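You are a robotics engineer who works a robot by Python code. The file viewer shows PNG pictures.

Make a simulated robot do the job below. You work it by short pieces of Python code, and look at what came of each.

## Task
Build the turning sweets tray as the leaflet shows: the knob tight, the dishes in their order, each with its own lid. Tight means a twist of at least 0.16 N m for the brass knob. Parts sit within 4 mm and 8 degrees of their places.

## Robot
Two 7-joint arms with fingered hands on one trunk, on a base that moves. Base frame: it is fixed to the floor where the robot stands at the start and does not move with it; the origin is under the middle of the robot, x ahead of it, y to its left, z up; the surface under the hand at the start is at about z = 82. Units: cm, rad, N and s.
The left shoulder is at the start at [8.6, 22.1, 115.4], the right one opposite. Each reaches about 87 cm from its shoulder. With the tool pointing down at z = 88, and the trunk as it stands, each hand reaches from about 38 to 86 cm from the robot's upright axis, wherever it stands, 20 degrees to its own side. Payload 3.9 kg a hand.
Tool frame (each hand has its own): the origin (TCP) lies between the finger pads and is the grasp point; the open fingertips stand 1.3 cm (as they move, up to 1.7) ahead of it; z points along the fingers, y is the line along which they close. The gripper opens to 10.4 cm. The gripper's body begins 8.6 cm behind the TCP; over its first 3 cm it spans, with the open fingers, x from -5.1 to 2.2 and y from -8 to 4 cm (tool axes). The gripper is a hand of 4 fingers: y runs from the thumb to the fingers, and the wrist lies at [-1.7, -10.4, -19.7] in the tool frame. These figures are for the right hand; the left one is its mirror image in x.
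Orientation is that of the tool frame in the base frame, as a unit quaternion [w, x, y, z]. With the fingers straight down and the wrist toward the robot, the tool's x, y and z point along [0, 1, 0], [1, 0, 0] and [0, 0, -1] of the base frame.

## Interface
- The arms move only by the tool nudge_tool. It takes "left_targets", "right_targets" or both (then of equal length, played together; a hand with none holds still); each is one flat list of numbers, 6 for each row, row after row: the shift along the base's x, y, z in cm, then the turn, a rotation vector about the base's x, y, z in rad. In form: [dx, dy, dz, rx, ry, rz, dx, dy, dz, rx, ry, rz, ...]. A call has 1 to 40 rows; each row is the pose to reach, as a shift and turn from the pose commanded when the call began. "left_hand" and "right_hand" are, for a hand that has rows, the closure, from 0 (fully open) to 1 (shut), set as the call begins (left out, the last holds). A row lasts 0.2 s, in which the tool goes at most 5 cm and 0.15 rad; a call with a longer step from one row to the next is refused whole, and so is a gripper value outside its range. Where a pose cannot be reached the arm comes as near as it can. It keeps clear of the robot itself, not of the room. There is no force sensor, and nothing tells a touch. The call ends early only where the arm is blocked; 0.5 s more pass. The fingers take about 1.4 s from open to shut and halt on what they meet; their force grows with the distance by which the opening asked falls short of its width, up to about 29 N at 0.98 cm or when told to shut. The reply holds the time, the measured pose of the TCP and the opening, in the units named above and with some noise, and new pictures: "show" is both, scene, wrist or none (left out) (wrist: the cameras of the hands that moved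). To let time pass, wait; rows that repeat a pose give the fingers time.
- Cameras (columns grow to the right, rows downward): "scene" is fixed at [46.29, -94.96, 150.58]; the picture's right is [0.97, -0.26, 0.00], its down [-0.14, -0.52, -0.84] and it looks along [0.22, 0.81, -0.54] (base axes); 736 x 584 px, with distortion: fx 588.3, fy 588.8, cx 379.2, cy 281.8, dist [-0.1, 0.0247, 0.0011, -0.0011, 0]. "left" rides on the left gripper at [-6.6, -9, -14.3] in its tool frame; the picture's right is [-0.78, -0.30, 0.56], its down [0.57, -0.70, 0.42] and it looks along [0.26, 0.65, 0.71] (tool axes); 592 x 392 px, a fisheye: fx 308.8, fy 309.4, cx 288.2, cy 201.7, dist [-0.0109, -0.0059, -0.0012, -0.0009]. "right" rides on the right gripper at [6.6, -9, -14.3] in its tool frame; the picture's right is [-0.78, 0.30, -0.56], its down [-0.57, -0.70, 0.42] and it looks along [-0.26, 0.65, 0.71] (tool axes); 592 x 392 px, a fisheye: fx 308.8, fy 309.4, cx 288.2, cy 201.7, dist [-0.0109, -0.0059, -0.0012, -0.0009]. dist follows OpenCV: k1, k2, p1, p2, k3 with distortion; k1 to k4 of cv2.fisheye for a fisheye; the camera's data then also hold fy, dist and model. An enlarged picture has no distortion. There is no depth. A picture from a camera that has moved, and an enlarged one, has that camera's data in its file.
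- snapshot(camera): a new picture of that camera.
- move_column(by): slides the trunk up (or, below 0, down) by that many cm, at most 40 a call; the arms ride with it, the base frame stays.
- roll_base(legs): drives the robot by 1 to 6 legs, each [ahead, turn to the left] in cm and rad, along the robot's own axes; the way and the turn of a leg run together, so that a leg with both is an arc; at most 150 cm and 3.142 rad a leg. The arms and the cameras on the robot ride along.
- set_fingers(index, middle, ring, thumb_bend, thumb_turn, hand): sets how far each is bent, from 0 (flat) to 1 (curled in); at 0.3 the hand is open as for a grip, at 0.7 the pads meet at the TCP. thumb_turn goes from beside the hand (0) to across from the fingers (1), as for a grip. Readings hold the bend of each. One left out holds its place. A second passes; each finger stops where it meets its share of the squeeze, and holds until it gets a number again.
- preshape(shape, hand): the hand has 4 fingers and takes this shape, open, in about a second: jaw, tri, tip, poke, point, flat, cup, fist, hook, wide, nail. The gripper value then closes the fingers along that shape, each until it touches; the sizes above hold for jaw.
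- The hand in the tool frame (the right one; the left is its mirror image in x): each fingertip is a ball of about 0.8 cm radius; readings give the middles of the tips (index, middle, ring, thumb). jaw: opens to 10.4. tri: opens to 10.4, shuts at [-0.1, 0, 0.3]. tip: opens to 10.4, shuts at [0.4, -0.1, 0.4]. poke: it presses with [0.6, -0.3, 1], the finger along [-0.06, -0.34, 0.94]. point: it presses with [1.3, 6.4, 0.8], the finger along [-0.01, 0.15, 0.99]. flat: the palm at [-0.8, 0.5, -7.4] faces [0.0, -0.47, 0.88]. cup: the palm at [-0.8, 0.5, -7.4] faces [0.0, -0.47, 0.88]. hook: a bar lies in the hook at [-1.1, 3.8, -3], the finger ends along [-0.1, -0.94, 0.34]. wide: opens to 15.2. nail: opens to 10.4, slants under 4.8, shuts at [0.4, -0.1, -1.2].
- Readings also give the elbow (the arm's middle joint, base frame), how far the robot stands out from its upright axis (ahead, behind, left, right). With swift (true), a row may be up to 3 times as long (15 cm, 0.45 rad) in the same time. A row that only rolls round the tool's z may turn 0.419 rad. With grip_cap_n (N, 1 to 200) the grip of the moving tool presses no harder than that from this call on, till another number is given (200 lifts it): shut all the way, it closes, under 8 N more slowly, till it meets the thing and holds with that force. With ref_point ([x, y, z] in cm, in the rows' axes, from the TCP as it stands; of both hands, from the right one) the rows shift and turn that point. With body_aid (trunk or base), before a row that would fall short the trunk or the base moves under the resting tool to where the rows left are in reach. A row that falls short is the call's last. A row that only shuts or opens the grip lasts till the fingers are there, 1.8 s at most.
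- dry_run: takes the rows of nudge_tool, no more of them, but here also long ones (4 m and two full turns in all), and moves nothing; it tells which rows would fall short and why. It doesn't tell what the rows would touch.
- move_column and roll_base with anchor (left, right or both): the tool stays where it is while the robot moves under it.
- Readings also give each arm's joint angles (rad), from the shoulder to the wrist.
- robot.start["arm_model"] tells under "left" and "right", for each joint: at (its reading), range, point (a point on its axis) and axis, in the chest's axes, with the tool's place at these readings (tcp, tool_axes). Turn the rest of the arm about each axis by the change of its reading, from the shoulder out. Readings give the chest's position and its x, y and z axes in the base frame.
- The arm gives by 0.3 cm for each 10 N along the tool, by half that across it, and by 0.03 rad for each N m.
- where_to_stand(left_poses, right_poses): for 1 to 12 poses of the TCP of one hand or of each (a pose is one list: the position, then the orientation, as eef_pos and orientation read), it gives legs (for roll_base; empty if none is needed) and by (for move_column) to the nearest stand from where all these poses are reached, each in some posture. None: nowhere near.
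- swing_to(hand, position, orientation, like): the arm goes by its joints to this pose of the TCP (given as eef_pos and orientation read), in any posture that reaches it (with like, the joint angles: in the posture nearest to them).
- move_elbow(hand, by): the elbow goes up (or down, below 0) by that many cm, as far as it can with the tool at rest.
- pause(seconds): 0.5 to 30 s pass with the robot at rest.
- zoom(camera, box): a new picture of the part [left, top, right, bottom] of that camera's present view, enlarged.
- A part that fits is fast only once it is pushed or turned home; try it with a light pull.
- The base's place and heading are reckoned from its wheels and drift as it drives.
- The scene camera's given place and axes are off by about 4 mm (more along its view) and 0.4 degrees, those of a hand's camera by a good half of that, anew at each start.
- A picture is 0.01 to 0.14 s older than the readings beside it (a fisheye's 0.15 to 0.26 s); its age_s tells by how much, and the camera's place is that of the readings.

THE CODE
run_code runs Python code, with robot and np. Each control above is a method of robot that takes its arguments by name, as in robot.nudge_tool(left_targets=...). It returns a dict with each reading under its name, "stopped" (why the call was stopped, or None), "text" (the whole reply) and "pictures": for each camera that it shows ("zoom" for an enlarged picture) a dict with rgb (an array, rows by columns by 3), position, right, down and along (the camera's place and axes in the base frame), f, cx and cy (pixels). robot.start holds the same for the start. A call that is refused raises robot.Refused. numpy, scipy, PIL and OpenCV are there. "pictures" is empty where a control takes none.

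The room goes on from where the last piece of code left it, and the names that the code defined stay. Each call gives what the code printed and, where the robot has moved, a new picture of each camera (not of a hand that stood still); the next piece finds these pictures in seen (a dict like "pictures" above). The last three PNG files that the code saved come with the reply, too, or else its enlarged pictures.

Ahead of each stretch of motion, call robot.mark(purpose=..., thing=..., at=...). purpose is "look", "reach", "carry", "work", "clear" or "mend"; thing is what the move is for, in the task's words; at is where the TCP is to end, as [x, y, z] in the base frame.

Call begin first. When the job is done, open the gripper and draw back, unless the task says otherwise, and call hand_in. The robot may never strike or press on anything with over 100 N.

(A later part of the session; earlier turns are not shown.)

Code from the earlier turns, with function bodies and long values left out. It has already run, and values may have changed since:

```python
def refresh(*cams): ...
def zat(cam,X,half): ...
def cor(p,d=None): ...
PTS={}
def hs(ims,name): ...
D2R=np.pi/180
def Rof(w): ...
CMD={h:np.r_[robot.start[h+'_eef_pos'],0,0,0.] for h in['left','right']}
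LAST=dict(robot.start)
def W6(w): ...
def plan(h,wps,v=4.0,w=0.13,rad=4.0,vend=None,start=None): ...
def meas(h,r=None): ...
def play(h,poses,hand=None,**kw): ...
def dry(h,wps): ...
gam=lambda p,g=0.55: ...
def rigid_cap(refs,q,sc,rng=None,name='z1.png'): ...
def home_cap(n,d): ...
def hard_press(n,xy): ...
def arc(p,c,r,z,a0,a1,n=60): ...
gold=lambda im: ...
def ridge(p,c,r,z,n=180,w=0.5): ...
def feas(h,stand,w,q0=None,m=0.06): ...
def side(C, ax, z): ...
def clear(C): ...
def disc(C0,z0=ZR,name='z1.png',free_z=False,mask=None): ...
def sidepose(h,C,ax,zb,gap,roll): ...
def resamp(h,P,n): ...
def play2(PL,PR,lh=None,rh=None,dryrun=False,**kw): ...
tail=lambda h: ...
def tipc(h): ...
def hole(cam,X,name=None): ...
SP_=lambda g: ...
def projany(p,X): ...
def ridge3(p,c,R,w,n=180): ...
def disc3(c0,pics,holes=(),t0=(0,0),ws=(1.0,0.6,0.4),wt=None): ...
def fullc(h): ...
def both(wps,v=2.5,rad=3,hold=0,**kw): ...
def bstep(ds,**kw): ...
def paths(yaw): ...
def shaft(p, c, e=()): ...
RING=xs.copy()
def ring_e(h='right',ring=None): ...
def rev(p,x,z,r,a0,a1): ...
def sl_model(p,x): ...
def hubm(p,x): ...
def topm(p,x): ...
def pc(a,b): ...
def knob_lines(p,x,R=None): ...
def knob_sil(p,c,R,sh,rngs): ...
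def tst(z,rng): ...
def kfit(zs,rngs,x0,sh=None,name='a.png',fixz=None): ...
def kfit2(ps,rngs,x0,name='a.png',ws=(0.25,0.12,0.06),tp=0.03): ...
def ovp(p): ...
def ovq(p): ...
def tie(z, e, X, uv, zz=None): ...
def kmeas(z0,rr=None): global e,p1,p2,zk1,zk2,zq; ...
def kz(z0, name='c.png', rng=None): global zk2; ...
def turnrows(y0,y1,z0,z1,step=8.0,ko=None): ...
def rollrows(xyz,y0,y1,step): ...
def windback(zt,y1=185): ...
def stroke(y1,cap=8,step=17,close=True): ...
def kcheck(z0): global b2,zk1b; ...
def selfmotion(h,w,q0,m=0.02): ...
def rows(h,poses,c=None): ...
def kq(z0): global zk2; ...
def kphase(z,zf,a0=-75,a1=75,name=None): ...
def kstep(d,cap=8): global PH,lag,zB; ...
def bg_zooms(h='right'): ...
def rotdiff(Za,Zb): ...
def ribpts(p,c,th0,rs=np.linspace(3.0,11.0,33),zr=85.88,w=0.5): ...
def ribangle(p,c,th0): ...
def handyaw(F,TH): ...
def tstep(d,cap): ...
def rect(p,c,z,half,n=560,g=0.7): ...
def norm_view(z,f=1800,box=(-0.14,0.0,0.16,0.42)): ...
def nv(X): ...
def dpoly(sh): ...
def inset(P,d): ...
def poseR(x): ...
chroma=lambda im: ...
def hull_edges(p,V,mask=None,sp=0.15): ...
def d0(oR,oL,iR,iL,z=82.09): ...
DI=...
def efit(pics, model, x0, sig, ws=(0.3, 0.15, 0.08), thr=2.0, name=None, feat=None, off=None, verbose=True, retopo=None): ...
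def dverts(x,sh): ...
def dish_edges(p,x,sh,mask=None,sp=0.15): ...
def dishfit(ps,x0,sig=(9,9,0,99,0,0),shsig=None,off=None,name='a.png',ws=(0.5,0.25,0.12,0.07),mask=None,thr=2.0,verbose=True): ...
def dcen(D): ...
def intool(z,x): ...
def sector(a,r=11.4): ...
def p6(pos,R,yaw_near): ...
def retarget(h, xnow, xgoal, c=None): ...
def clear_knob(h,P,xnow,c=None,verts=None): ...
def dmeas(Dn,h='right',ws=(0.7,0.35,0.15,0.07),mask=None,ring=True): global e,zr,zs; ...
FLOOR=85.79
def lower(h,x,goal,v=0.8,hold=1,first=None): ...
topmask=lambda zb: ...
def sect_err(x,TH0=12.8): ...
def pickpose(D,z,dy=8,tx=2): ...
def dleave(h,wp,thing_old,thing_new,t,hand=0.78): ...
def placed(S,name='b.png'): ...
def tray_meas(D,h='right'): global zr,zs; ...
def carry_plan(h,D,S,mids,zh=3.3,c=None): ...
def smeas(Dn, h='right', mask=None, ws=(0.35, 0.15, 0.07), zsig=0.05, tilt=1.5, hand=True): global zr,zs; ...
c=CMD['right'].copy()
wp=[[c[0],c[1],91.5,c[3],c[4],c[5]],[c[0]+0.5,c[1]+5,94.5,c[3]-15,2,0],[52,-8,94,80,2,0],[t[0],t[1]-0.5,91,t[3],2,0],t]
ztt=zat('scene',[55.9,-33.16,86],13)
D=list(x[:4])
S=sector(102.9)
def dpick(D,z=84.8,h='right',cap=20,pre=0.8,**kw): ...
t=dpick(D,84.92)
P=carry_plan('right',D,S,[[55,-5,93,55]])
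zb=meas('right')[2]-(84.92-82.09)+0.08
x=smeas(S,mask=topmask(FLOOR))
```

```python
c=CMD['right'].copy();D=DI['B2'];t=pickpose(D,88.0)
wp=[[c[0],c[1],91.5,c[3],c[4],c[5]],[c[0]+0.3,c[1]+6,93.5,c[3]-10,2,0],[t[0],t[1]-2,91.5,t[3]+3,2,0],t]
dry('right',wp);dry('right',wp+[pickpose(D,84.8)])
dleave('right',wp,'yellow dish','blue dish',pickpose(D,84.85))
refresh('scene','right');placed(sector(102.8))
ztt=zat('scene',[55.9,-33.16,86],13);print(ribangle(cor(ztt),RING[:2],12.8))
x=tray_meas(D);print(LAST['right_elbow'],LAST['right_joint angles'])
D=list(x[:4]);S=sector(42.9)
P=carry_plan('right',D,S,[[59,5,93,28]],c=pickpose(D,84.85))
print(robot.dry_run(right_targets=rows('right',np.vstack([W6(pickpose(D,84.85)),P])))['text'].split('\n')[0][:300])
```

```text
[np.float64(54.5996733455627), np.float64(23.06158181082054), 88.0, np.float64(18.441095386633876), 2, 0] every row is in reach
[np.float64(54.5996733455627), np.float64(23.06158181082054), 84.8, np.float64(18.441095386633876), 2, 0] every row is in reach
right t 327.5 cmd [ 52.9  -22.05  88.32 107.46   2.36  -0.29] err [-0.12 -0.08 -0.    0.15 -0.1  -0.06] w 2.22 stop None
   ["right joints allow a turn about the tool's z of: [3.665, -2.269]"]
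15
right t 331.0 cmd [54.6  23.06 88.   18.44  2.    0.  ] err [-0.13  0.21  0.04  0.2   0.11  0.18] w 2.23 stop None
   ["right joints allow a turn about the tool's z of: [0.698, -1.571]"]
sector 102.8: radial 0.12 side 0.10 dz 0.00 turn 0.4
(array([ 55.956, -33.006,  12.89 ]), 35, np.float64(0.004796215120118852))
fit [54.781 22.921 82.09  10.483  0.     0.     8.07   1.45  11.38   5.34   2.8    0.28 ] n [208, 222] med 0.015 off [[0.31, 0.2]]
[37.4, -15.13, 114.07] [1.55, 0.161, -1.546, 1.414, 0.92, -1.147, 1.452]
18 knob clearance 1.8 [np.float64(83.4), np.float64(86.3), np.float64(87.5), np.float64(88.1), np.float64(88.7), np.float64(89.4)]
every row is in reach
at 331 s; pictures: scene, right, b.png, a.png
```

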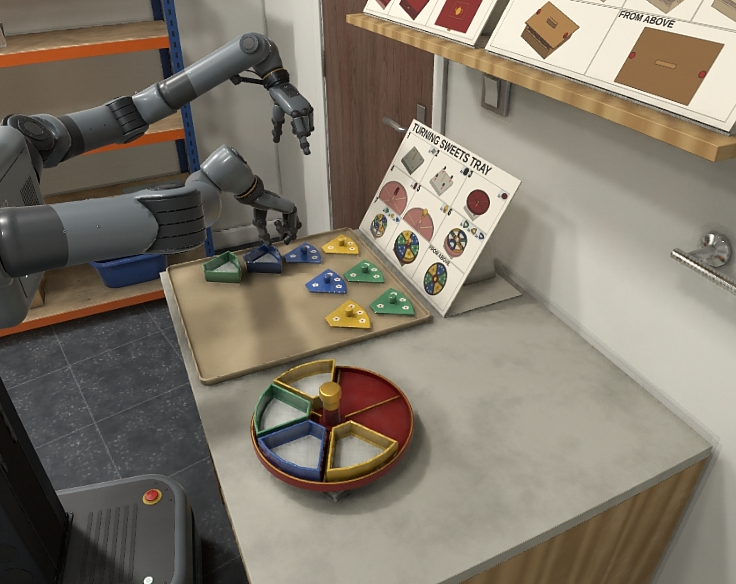

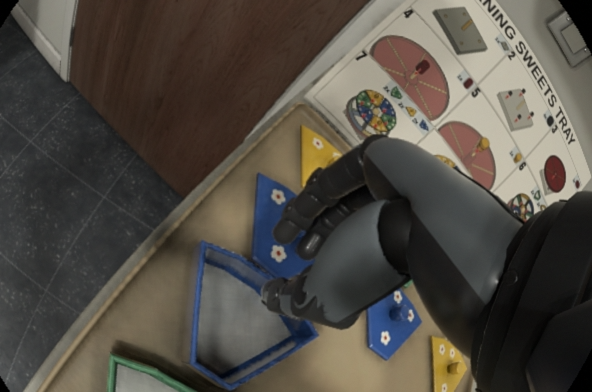

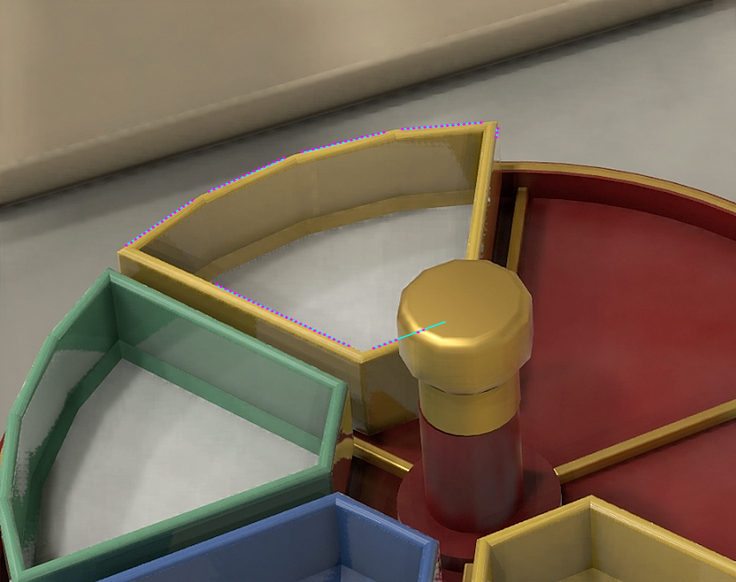

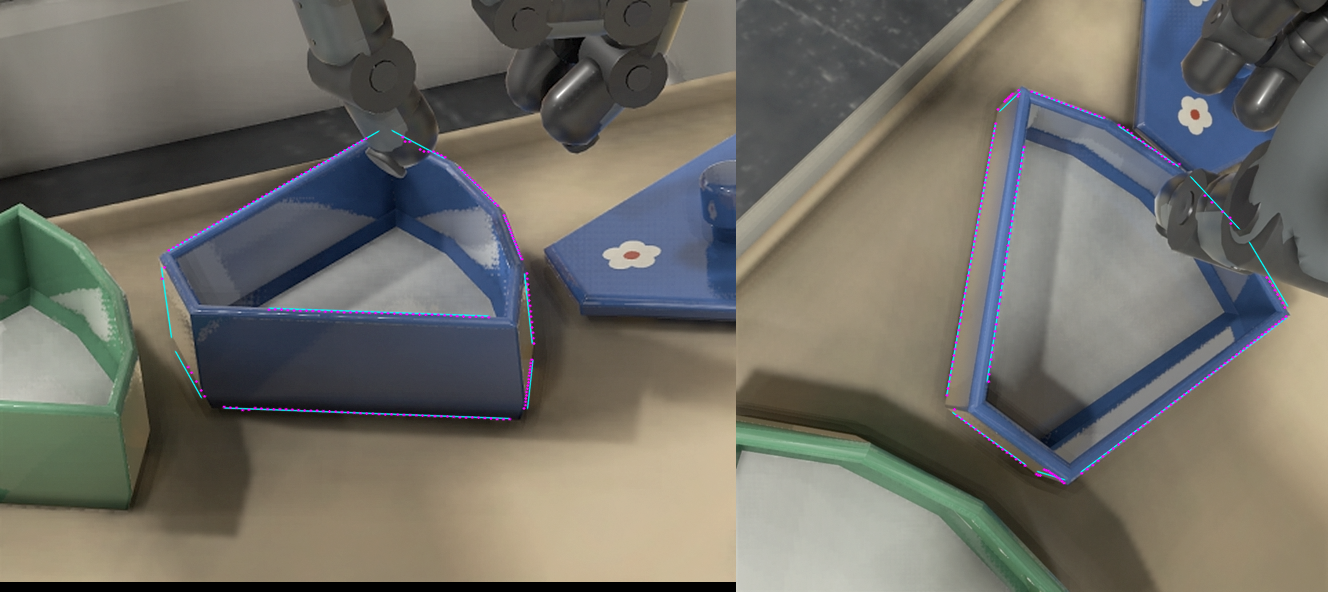

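```python
D=[x[0]+0.08,x[1]-0.25,82.09,x[3]]
t=dpick(D,84.92)
def carry_plan(h,D,S,mids,zh=3.3,c=None,dh=3.5):
    c=CMD[h].copy() if c is None else W6(c);xn=[D[0],D[1],82.09,D[3]+dh,0,-0.2]
    G=retarget(h,xn,[S[0],S[1],FLOOR+zh,S[3]],c);hi=G.copy();hi[2]=93.5;hi[:2]+=0.7*np.array([np.cos(S[3]*D2R),np.sin(S[3]*D2R)])
    wp=[[c[0],c[1],90.5,*c[3:]]]+[list(m)+[G[4],G[5]] for m in mids]+[hi,G]
    P=plan(h,wp,v=3.6,w=0.135,rad=5,start=c);ck=clear_knob(h,P,xn,c);print(len(P),'knob clearance',min(k[0] for k in ck),[float(k[1]) for k in ck[:6]]);return P
P=carry_plan('right',D,S,[[59,5,93.5,28]])
robot.mark(purpose='carry',thing='blue dish',at=[S[0],S[1],88.5])
play('right',list(P)+[P[-1]])
zb=meas('right')[2]-(84.92-82.09)+0.1
x=smeas([S[0],S[1],zb,S[3]],ws=(0.7,0.35,0.15,0.07),zsig=0.1,tilt=3);print(LAST['right_joint angles'])
```

```text
right t 332.0 cmd [54.69 22.88 84.92 18.48  2.    0.  ] err [-0.24  0.02 -0.11  0.16  0.11  0.18] w 2.08 stop None
   ["right joints allow a turn about the tool's z of: [0.698, -1.571]"]
right t 333.3 cmd [54.69 22.88 84.92 18.48  2.    0.  ] err [-0.22  0.02 -0.1   0.32 -0.03 -0.  ] w 0.01 stop None
   ["right joints allow a turn about the tool's z of: [0.698, -1.571]"]
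[[0.72, 0.65, 0.41], [-1.11, 0.64, 0.3], [-3.03, -0.74, -5.63], [-0.18, -0.83, 0.28]]
18 knob clearance 1.8 [83.4, 86.6, 88.2, 88.8, 89.3, 89.9]
right t 337.3 cmd [ 64.05 -25.23  91.92  47.4    2.2    0.02] err [ 0.06  0.04 -0.03 -0.11  0.12 -0.06] w 0.01 stop None
   ["right joints allow a turn about the tool's z of: [3.316, -1.396]"]
fit [ 64.494 -25.489  89.153  43.748  -0.187  -0.03    8.07    1.45   11.38    5.34    2.8     0.28 ] n [228, 214] med 0.015 off [[0.03, -0.13]]
sector 42.8: radial 0.04 side -0.29 dz 3.36 turn 0.9 tcp z 91.96
[1.269, 1.312, -1.325, 1.665, 1.822, -0.808, -0.293]
at 337 s; pictures: scene, right, a.png
```

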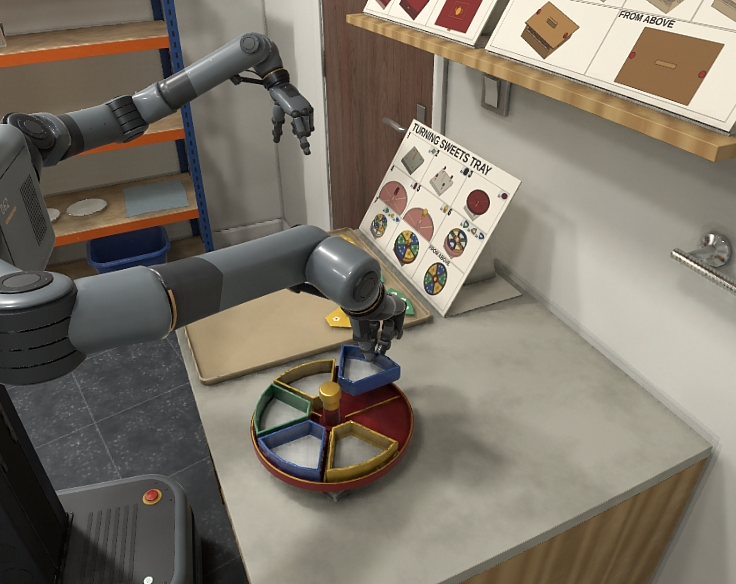

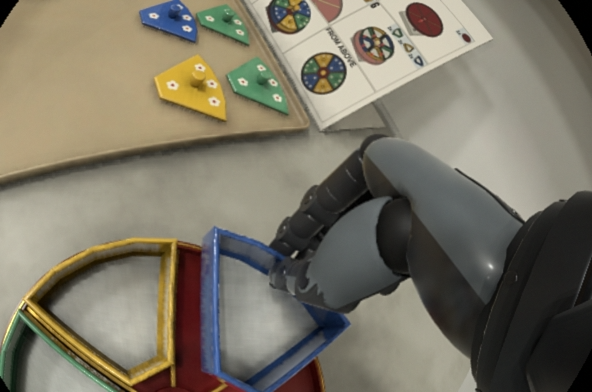

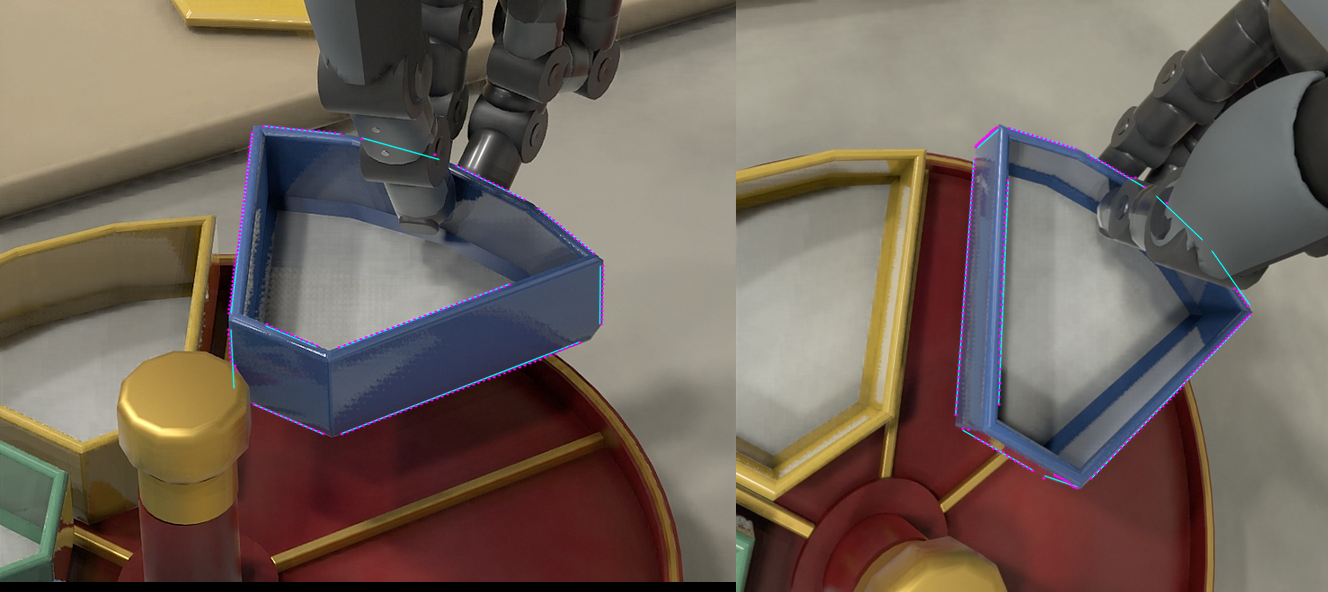

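```python
lower('right',x,[S[0],S[1],FLOOR+0.0,S[3]],v=1.0)
x=smeas(S,mask=topmask(FLOOR))
```

```text
right t 338.8 cmd [ 63.86 -25.07  88.56  46.56   2.22   0.2 ] err [ 0.09 -0.01 -0.02  0.27 -0.   -0.22] w 0.01 stop None
   ["right joints allow a turn about the tool's z of: [3.316, -1.396]"]
fit [ 64.303 -25.325  85.85   43.122  -0.355   0.123   8.07    1.45   11.38    5.34    2.8     0.28 ] n [137, 133] med 0.011 off [[0.02, -0.03]]
sector 42.8: radial 0.01 side -0.00 dz 0.07 turn 0.3 tcp z 88.72
at 339 s; pictures: scene, right, a.png
```

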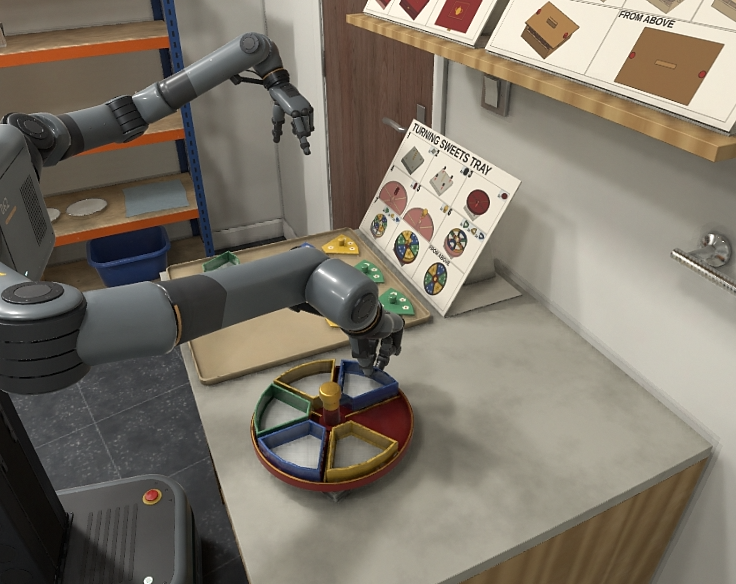

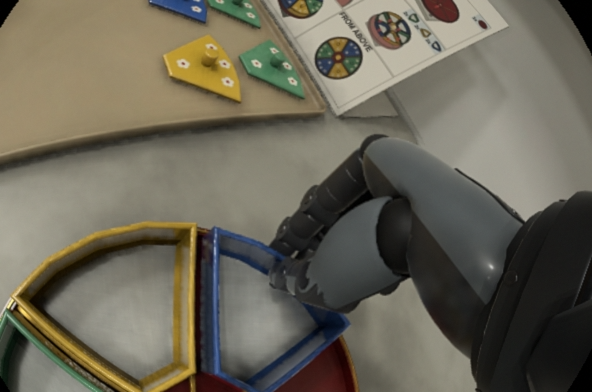

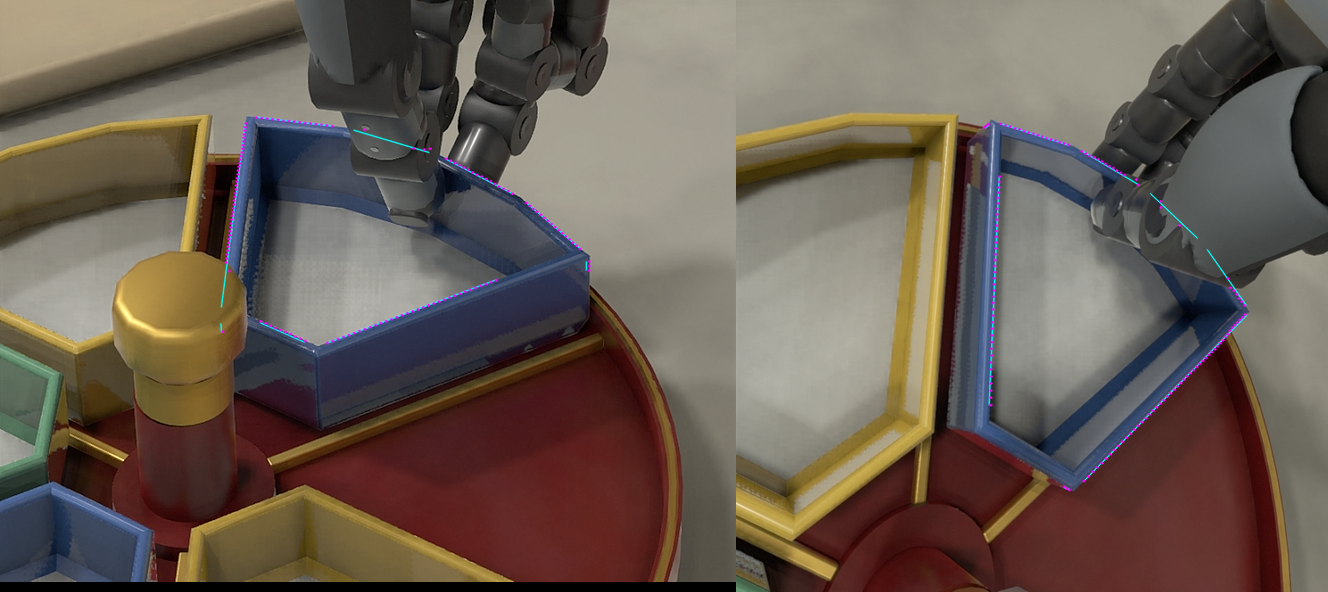

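```python
c=CMD['right'].copy();D=[45.7,21.1,82.09,10.4];t=pickpose(D,88.0)
wp=[[c[0],c[1],91.5,c[3],c[4],c[5]],[c[0]-1.5,c[1]+6,93.5,c[3]-3,2,0],[t[0]+1,t[1]-2.5,91.5,t[3]+2,2,0],t]
dry('right',wp+[pickpose(D,84.8)])
c[2]-=0.1;CMD0=c;play('right',[c]) if False else None
dleave('right',wp,'blue dish','green dish',pickpose(D,84.8))
refresh('scene','right');placed(sector(42.8))
ztt=zat('scene',[55.9,-33.16,86],13);print(ribangle(cor(ztt),RING[:2],12.8))
x=tray_meas(D);print(LAST['right_elbow'],LAST['right_joint angles'])
D=list(x[:4]);S=sector(-17.15)
P=carry_plan('right',D,S,[[60,-2,93.5,8],[69.5,-26,93.5,-8]],c=pickpose(D,84.85))
print(robot.dry_run(right_targets=rows('right',np.vstack([W6(pickpose(D,84.85)),P])))['text'].split('\n')[0][:300])
```

```text
[np.float64(45.52620013959878), np.float64(21.305654099216415), 84.8, 18.4, 2, 0] every row is in reach
right t 340.2 cmd [ 63.86 -25.07  88.56  46.56   2.22   0.2 ] err [ 0.12  0.08  0.15  0.27  0.06 -0.37] w 2.28 stop None
   ["right joints allow a turn about the tool's z of: [3.316, -1.396]"]
16
right t 343.9 cmd [45.53 21.31 88.   18.4   2.    0.  ] err [ 0.17  0.2   0.11 -0.01 -0.05  0.15] w 2.31 stop None
   ["right joints allow a turn about the tool's z of: [1.222, -2.443]"]
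sector 42.8: radial -0.03 side 0.04 dz 0.00 turn -0.2
(array([278.758,  17.441,  12.758]), 6, np.float64(0.005697559911240546))
fit [45.663 21.354 82.09   8.862  0.     0.     8.07   1.45  11.38   5.34   2.8    0.28 ] n [213, 173] med 0.016 off [[0.17, 0.13]]
[37.81, -18.11, 113.0] [1.487, 0.246, -1.539, 1.765, 0.791, -1.335, 1.655]
22 knob clearance 1.7 [83.5, 86.7, 88.1, 88.5, 88.9, 89.2]
every row is in reach
at 344 s; pictures: scene, right, b.png, a.png
```

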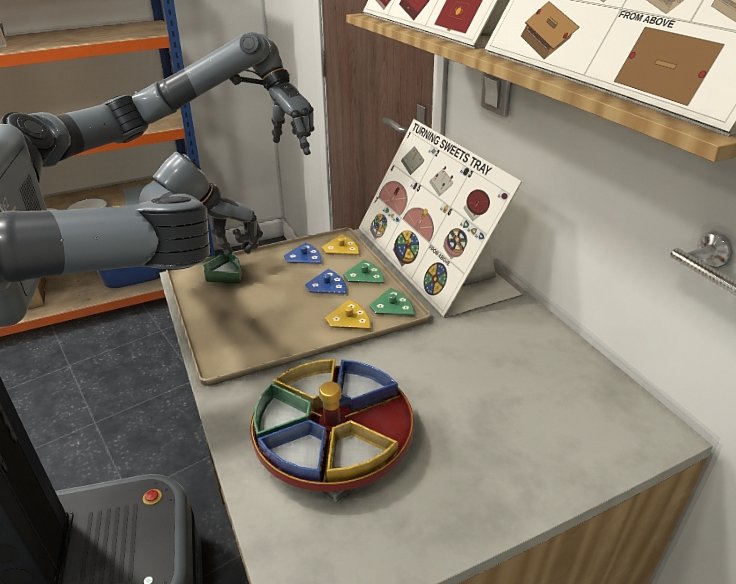

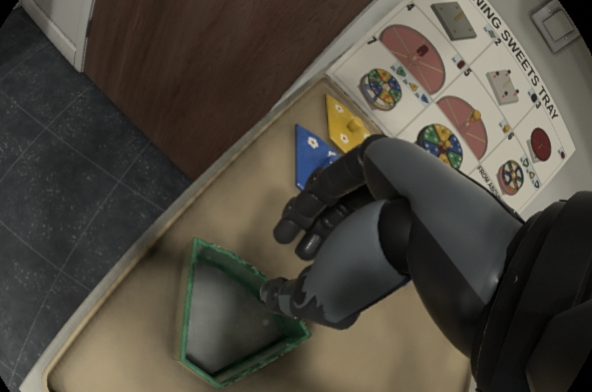

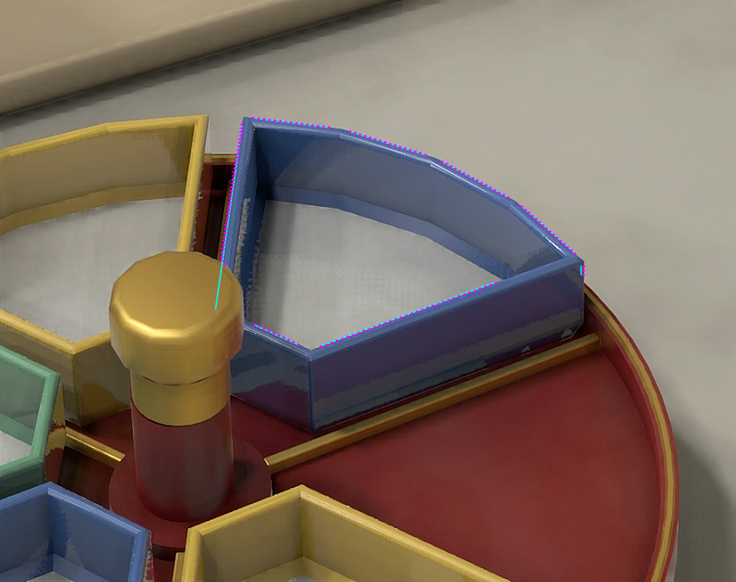

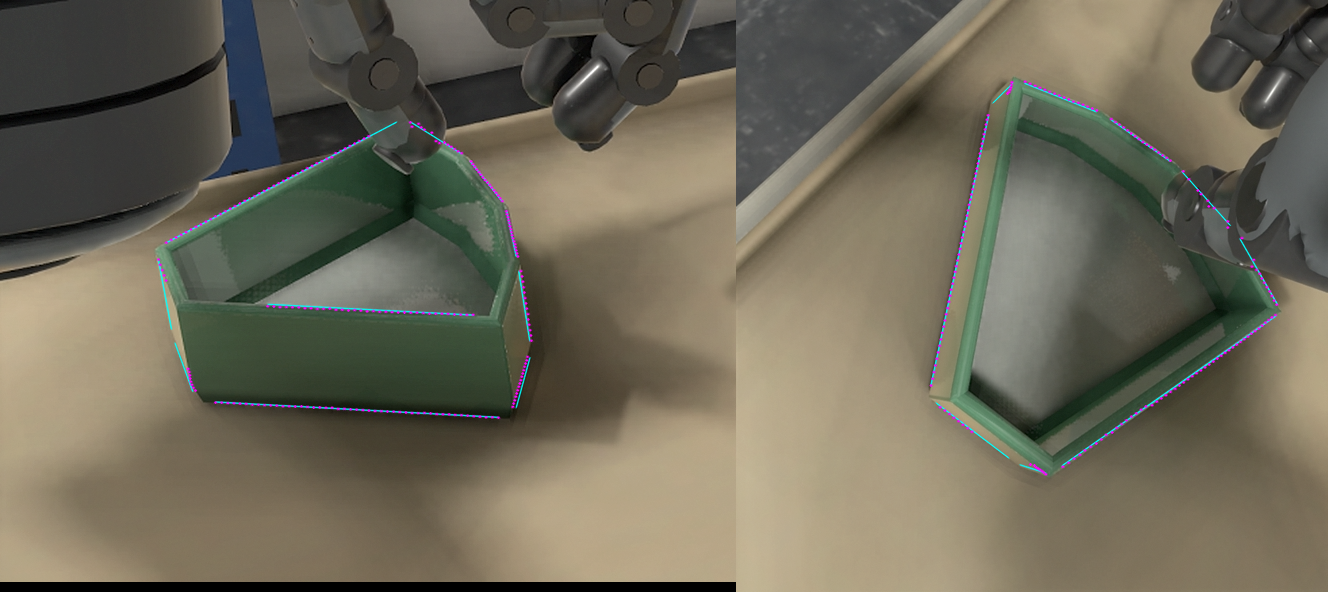

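```python
LK={'G1':(74.56,-0.96),'Y1':(65.1,-2.8),'B1':(63.26,10.15),'G2':(71.9,11.95),'B2':(60.4,23.6),'Y2':(69.57,25.1)}
refresh('left');ZL={k:zat('scene',[*v,83],6) for k,v in LK.items()};ZLl={k:zat('left',[*v,83],6) for k,v in LK.items()}
D=[x[0]+0.03,x[1]-0.2,82.09,x[3]]
t=dpick(D,84.8)
P=carry_plan('right',D,S,[[60,-2,93.5,8],[69.5,-26,93.5,-8]])
robot.mark(purpose='carry',thing='green dish',at=[S[0],S[1],88.5])
play('right',list(P)+[P[-1]])
zb=meas('right')[2]-2.72
x=smeas([S[0],S[1],zb,S[3]],ws=(0.7,0.35,0.15,0.07),zsig=0.1,tilt=3);print(LAST['right_joint angles'])
```

```text
right t 345.3 cmd [45.52 21.36 84.8  16.86  2.    0.  ] err [ 0.02 -0.01 -0.07 -0.03  0.04  0.06] w 2.15 stop None
   ["right joints allow a turn about the tool's z of: [1.047, -2.443]"]
right t 346.8 cmd [45.52 21.36 84.8  16.86  2.    0.  ] err [-0.04 -0.01  0.01 -0.03  0.04  0.06] w 0.05 stop None
   ["right joints allow a turn about the tool's z of: [1.047, -2.443]"]
[[0.68, 0.76, 0.34], [-1.13, 0.34, 0.47], [-3.06, -0.73, -5.64], [0.05, -0.82, 0.25]]
22 knob clearance 1.7 [83.5, 86.7, 88.1, 88.6, 88.9, 89.3]
right t 351.6 cmd [ 66.8  -36.19  91.8  -12.65   2.2    0.02] err [ 0.18  0.15  0.24  0.06 -0.27 -0.23] w 0.0 stop None
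   ["right joints allow a turn about the tool's z of: [1.92, -1.571]"]
fit [ 66.902 -36.685  89.419 -23.969  -0.841  -0.644   8.07    1.45   11.38    5.34    2.8     0.28 ] n [223, 230] med 0.01 off [[-0.06, -0.09]]
sector -17.2: radial 0.15 side 0.22 dz 3.59 turn -6.8 tcp z 92.12
[1.255, 1.396, -1.438, 1.712, 1.114, -0.895, 1.047]
at 352 s; pictures: scene, right, a.png
```

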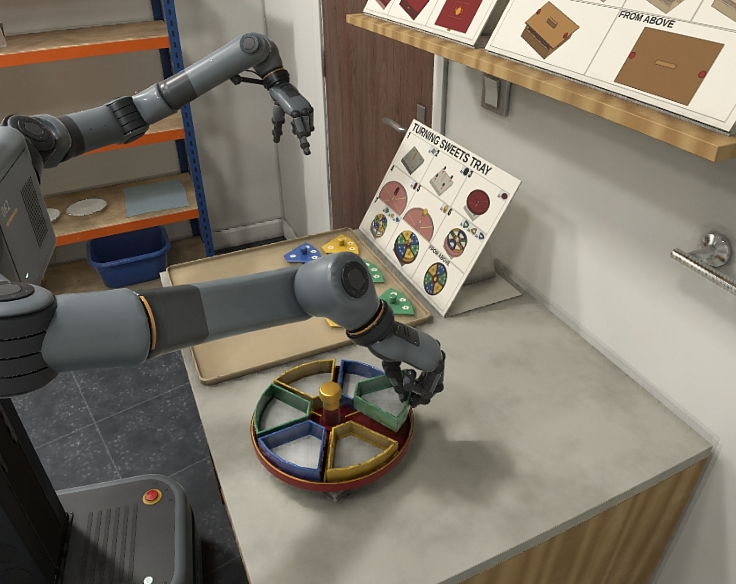

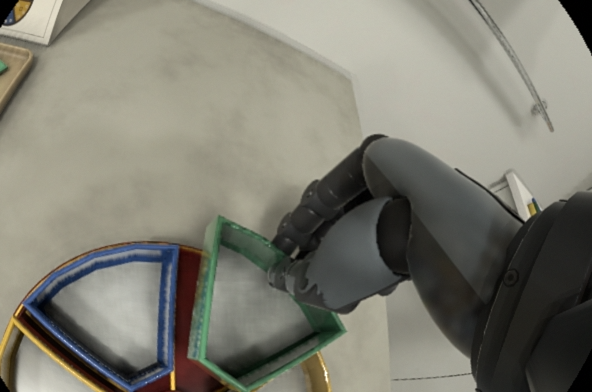

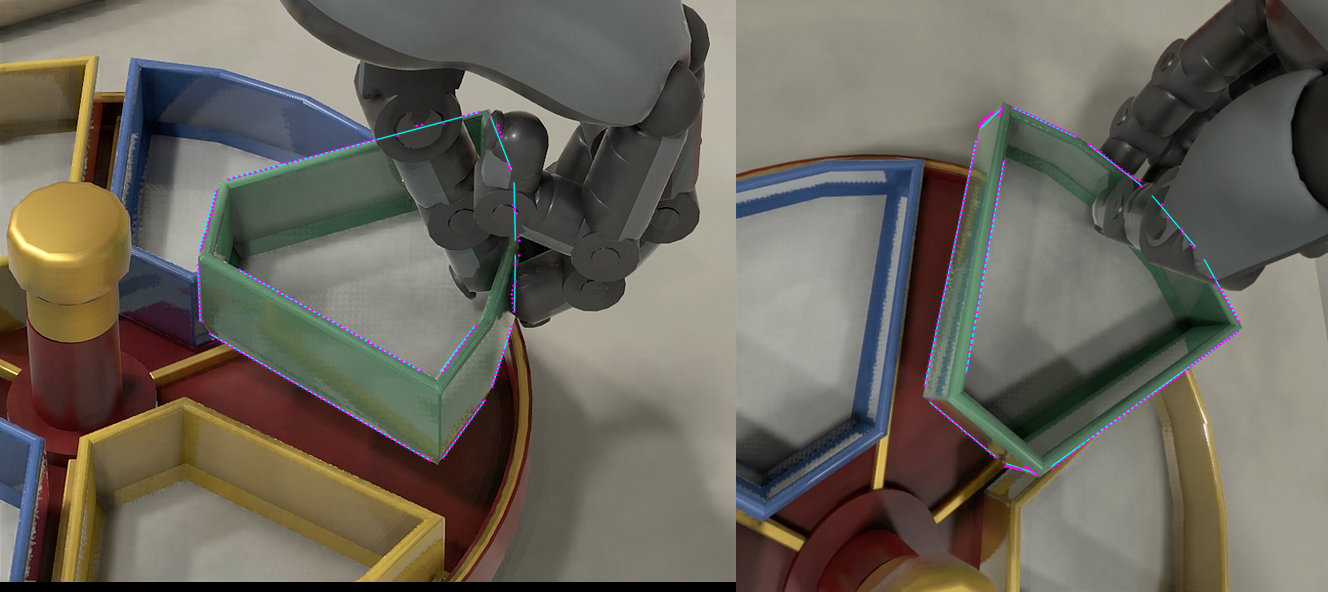

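```python
def lower(h,x,goal,v=0.8,hold=1,drop=None):
    G=retarget(h,x,goal);c=CMD[h];m=G.copy();m[2]=c[2]-(0.35*(c[2]-G[2]) if drop is None else drop)
    P=plan(h,[m,G],v=v,w=0.07,rad=0.3);tx=robot.dry_run(**{h+'_targets':rows(h,P)})['text'].split('\n')[0]
    if not tx.startswith('every'):print(tx);raise RuntimeError
    play(h,list(P)+[P[-1]]*hold)
lower('right',x,[S[0],S[1],FLOOR+1.25,S[3]],v=1.0,drop=0.35)
zb=meas('right')[2]-2.72
x=smeas([S[0],S[1],zb,S[3]],mask=topmask(zb),zsig=0.08)
```

```text
right t 353.1 cmd [ 66.7  -36.01  89.43  -5.81   2.67   0.97] err [ 0.02  0.12  0.05 -0.19 -0.27 -0.2 ] w 0.0 stop None
   ["right joints allow a turn about the tool's z of: [2.094, -1.396]"]
fit [ 66.767 -36.583  86.862 -17.571   0.164  -0.064   8.07    1.45   11.38    5.34    2.8     0.28 ] n [120, 138] med 0.01 off [[0.03, -0.0]]
sector -17.2: radial -0.03 side -0.11 dz 1.07 turn -0.4 tcp z 89.43
at 353 s; pictures: scene, right, a.png
```

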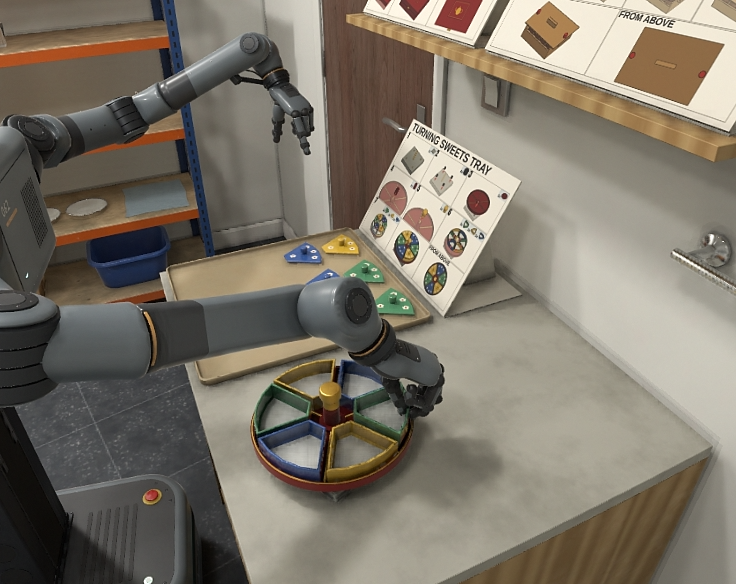

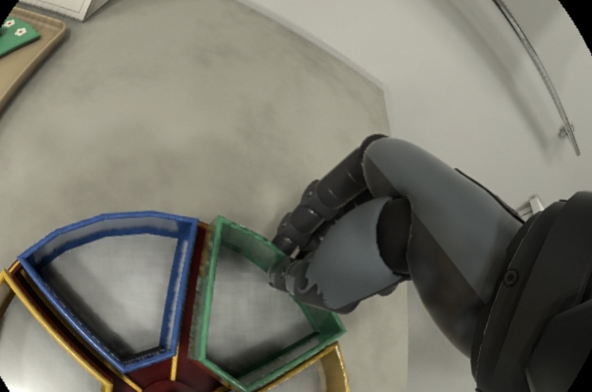

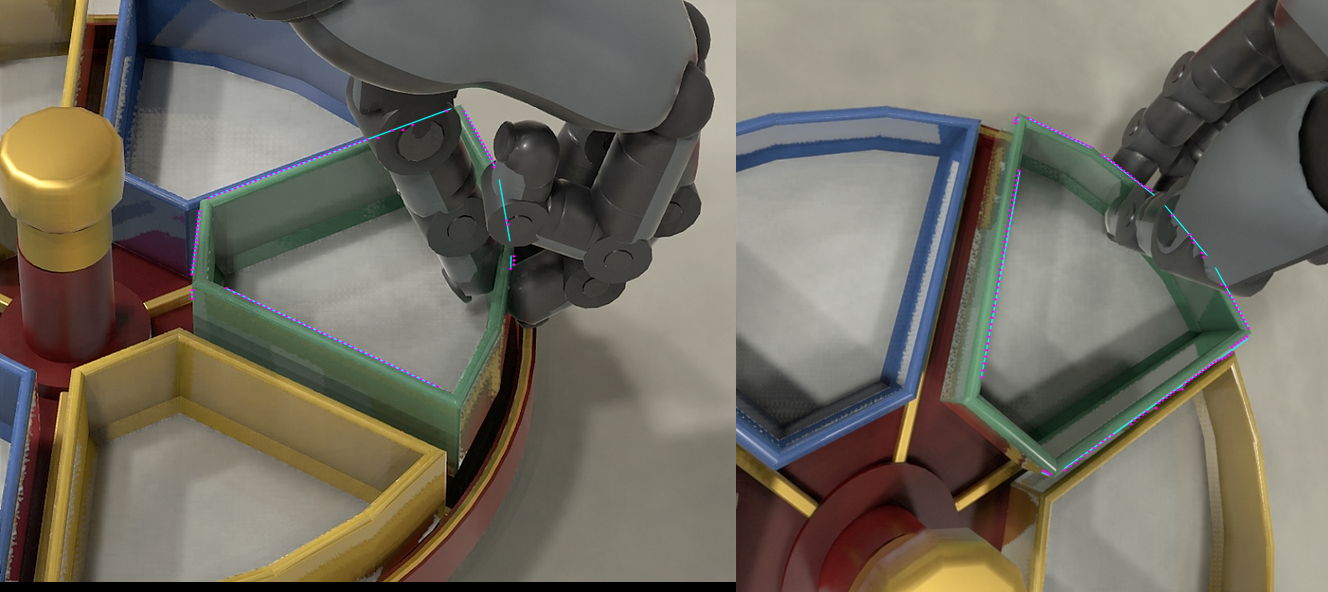

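```python
lower('right',x,[S[0],S[1],FLOOR+0.02,S[3]],v=0.7)
x=smeas(S,mask=topmask(FLOOR))
hs([gam(ZL['Y1'],0.8),gam(ZLl['Y1'],0.8)],'b.png');hs([gam(ZL['B2'],0.8),gam(ZLl['B2'],0.8)],'c.png')
```

```text
right t 354.2 cmd [ 66.77 -35.87  88.38  -5.4    2.76   0.82] err [ 0.11 -0.1   0.01 -0.12 -0.29  0.04] w 0.0 stop None
   ["right joints allow a turn about the tool's z of: [2.094, -1.396]"]
fit [ 66.927 -36.466  85.838 -16.915   0.063   0.372   8.07    1.45   11.38    5.34    2.8     0.28 ] n [117, 142] med 0.009 off [[0.1, -0.02]]
sector -17.2: radial 0.09 side 0.00 dz 0.07 turn 0.3 tcp z 88.45
at 354 s; pictures: scene, right, a.png, b.png, c.png
```

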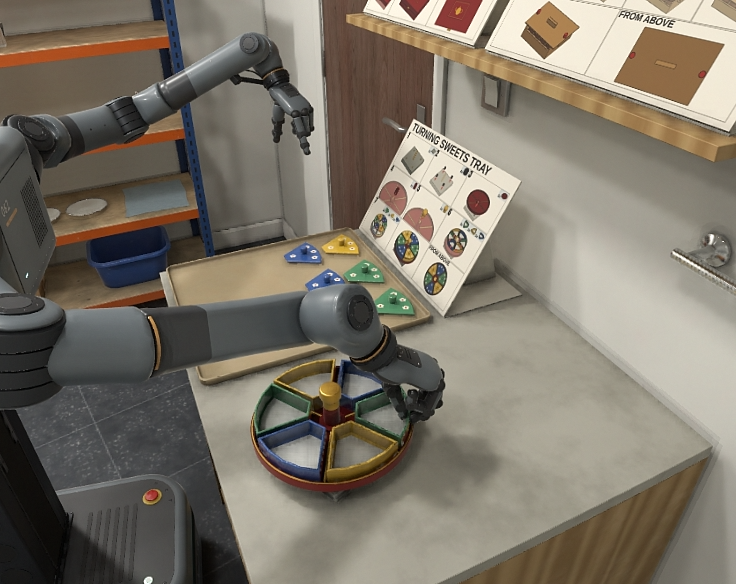

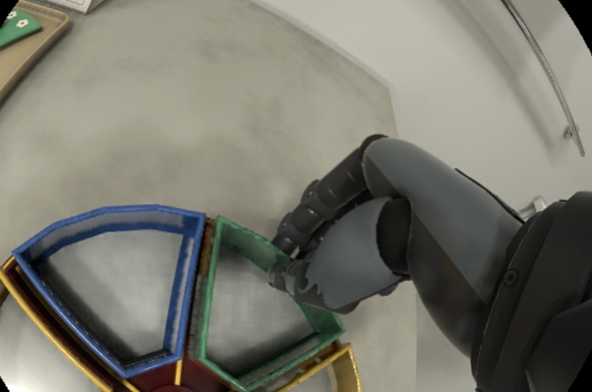

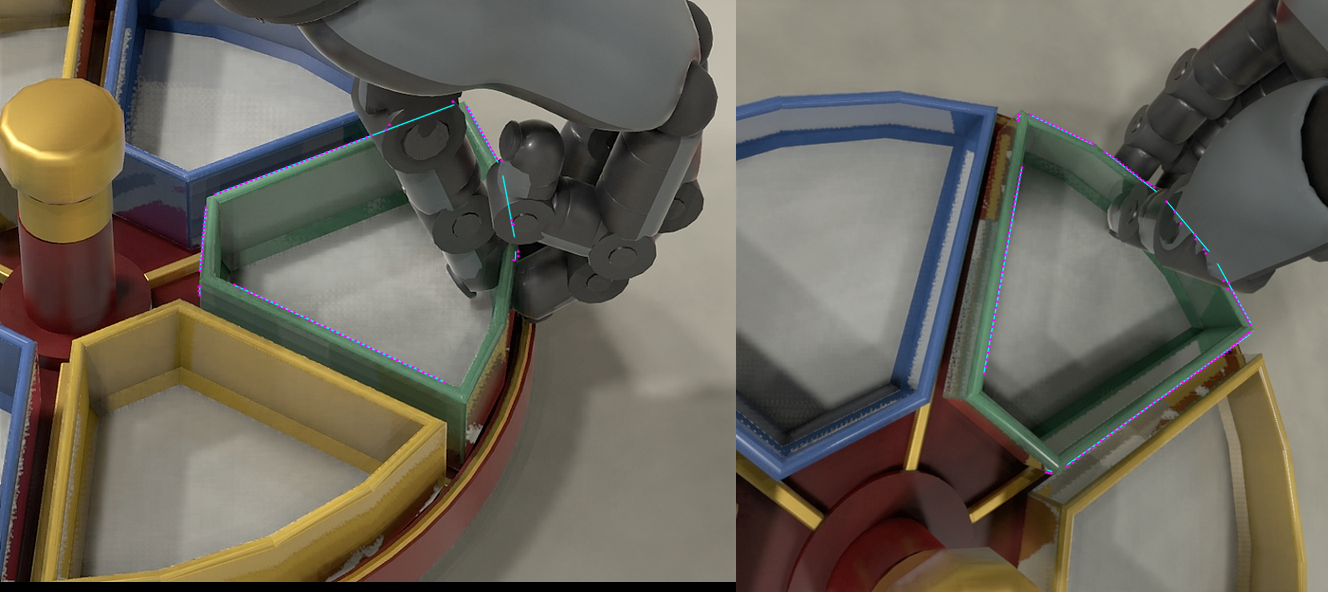

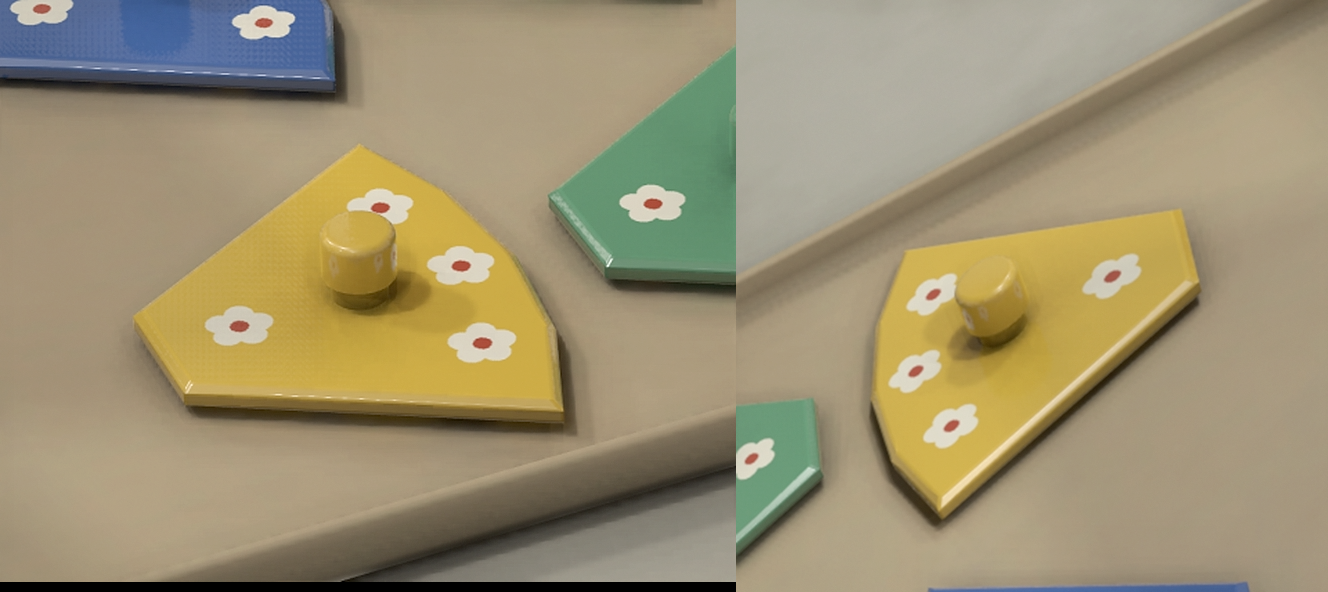

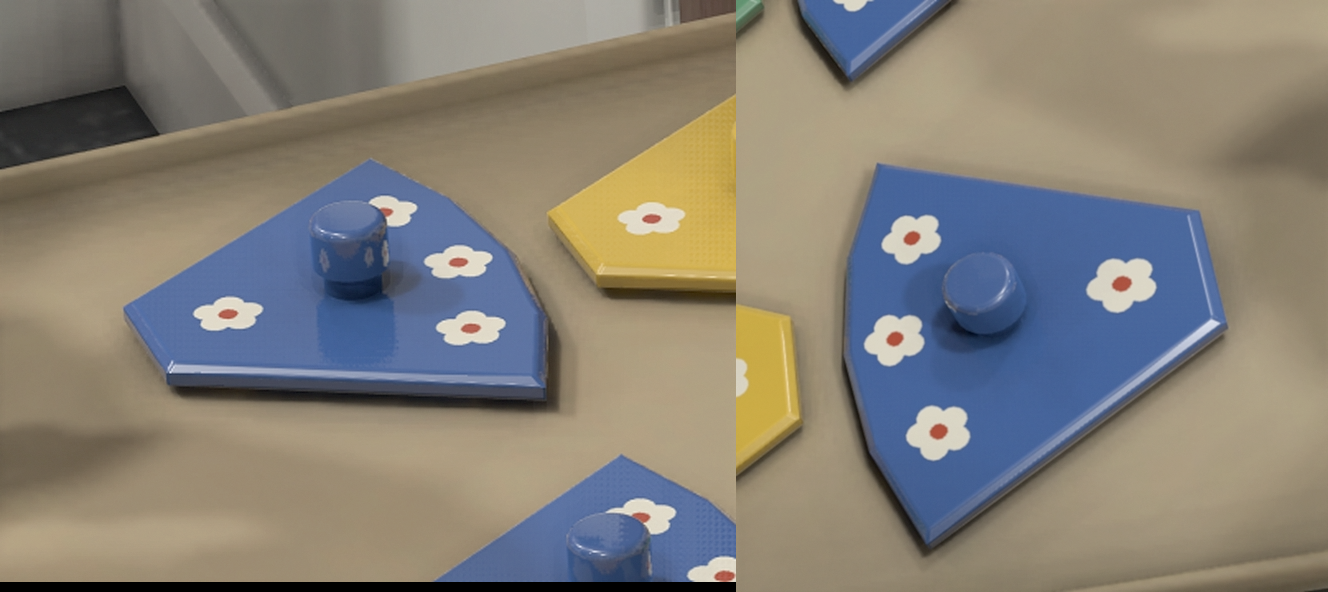

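```python
print({k:np.round(v,2) for k,v in PTS.items() if k[:2] in LK})
def lverts(x,sh):
    # origin: outer vertex, at the slab's top face
    P=dpoly(sh);T=sh[4];V=np.vstack([np.c_[inset(P,d),np.full(7,z)] for z,d in ((-T,0.02),(-T+0.03,0),(-0.16,0),(0,0.18))])
    return V@poseR(x).T+np.array(x[:3])
LSH=[8.07,1.45,11.38,5.34,0.45]
def lidfit(ps,x0,sig=(9,9,0,99,0,0),shsig=None,off=None,name='a.png',ws=(0.5,0.25,0.12,0.07),mask=None,thr=2.0,verbose=True):
    def topo(x):
        for p in ps:p['ed']=hull_edges(p,lverts(x[:6],x[6:]),mask)
    def m(p,x):
        V=lverts(x[:6],x[6:]);return [V[i]+t[:,None]*(V[j]-V[i]) for i,j,t in p['ed']]
    return efit(ps,m,np.r_[W6(x0),LSH],list(sig)+list(shsig or [0]*5),ws,thr,name,chroma,off,verbose,topo)
LI={}
for k,v in LK.items():
    x0=[v[0]+3.4*np.cos(10*D2R),v[1]+3.4*np.sin(10*D2R),82.96,10]
    LI[k]=lidfit([cor(ZL[k]),cor(ZLl[k])],x0,shsig=[0.3,0.3,0.3,0.3,0.1],off=[0,0.4],name={'Y1':'a.png','B2':'b.png','G1':'c.png'}.get(k),ws=(0.7,0.4,0.2,0.1,0.06))
```

```text
{'B10': array([60.69,  9.77, 82.89]), 'B11': array([65.43,  7.84, 82.89]), 'B12': array([65.65, 10.64, 82.89]), 'B13': array([64.49, 13.2 , 82.89]), 'B20': array([57.83, 23.37, 82.89]), 'B21': array([62.56, 21.43, 82.89]), 'B22': array([62.79, 24.23, 82.89]), 'G10': array([72.  , -1.42, 82.89]), 'G11': array([76.73, -3.35, 82.89]), 'G12': array([76.95, -0.55, 82.89]), 'G13': array([75.79,  2.01, 82.89]), 'G20': array([69.4 , 11.59, 82.89]), 'G21': array([74.13,  9.66, 82.89]), 'G22': array([74.36, 12.46, 82.89]), 'G23': array([73.19, 15.02, 82.89]), 'Y10': array([62.53, -3.42, 82.89]), 'Y11': array([67.26, -5.35, 82.89]), 'Y12': array([67.48, -2.55, 82.89]), 'Y13': array([66.32,  0.01, 82.89]), 'Y21': array([71.78, 23.05, 82.89]), 'Y22': array([72.  , 25.85, 82.89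])}
fit [78.173 -0.507 82.96   9.95   0.     0.     8.035  1.557 11.468  5.41   0.394] n [177, 179] med 0.004 off [[-0.07, -0.04]]
fit [68.713 -2.49  82.96   9.868  0.     0.     8.108  1.512 11.435  5.405  0.415] n [178, 177] med 0.006 off [[-0.08, -0.05]]
fit [66.882 10.73  82.96  10.106  0.     0.     8.107  1.488 11.321  5.369  0.46 ] n [172, 179] med 0.006 off [[-0.07, -0.12]]
fit [75.499 12.65  82.96  10.034  0.     0.     8.683  1.015 11.482  5.269  0.566] n [171, 171] med 0.008 off [[-0.05, -0.27]]
fit [63.985 24.365 82.96  10.197  0.     0.     8.117  1.398 11.584  5.316  0.528] n [171, 174] med 0.006 off [[-0.13, -0.27]]
fit [73.234 25.885 82.96   9.904  0.     0.     8.053  1.538 11.507  5.401  0.422] n [176, 180] med 0.006 off [[-0.04, -0.11]]
at 354 s; pictures: c.png, a.png, b.png
```

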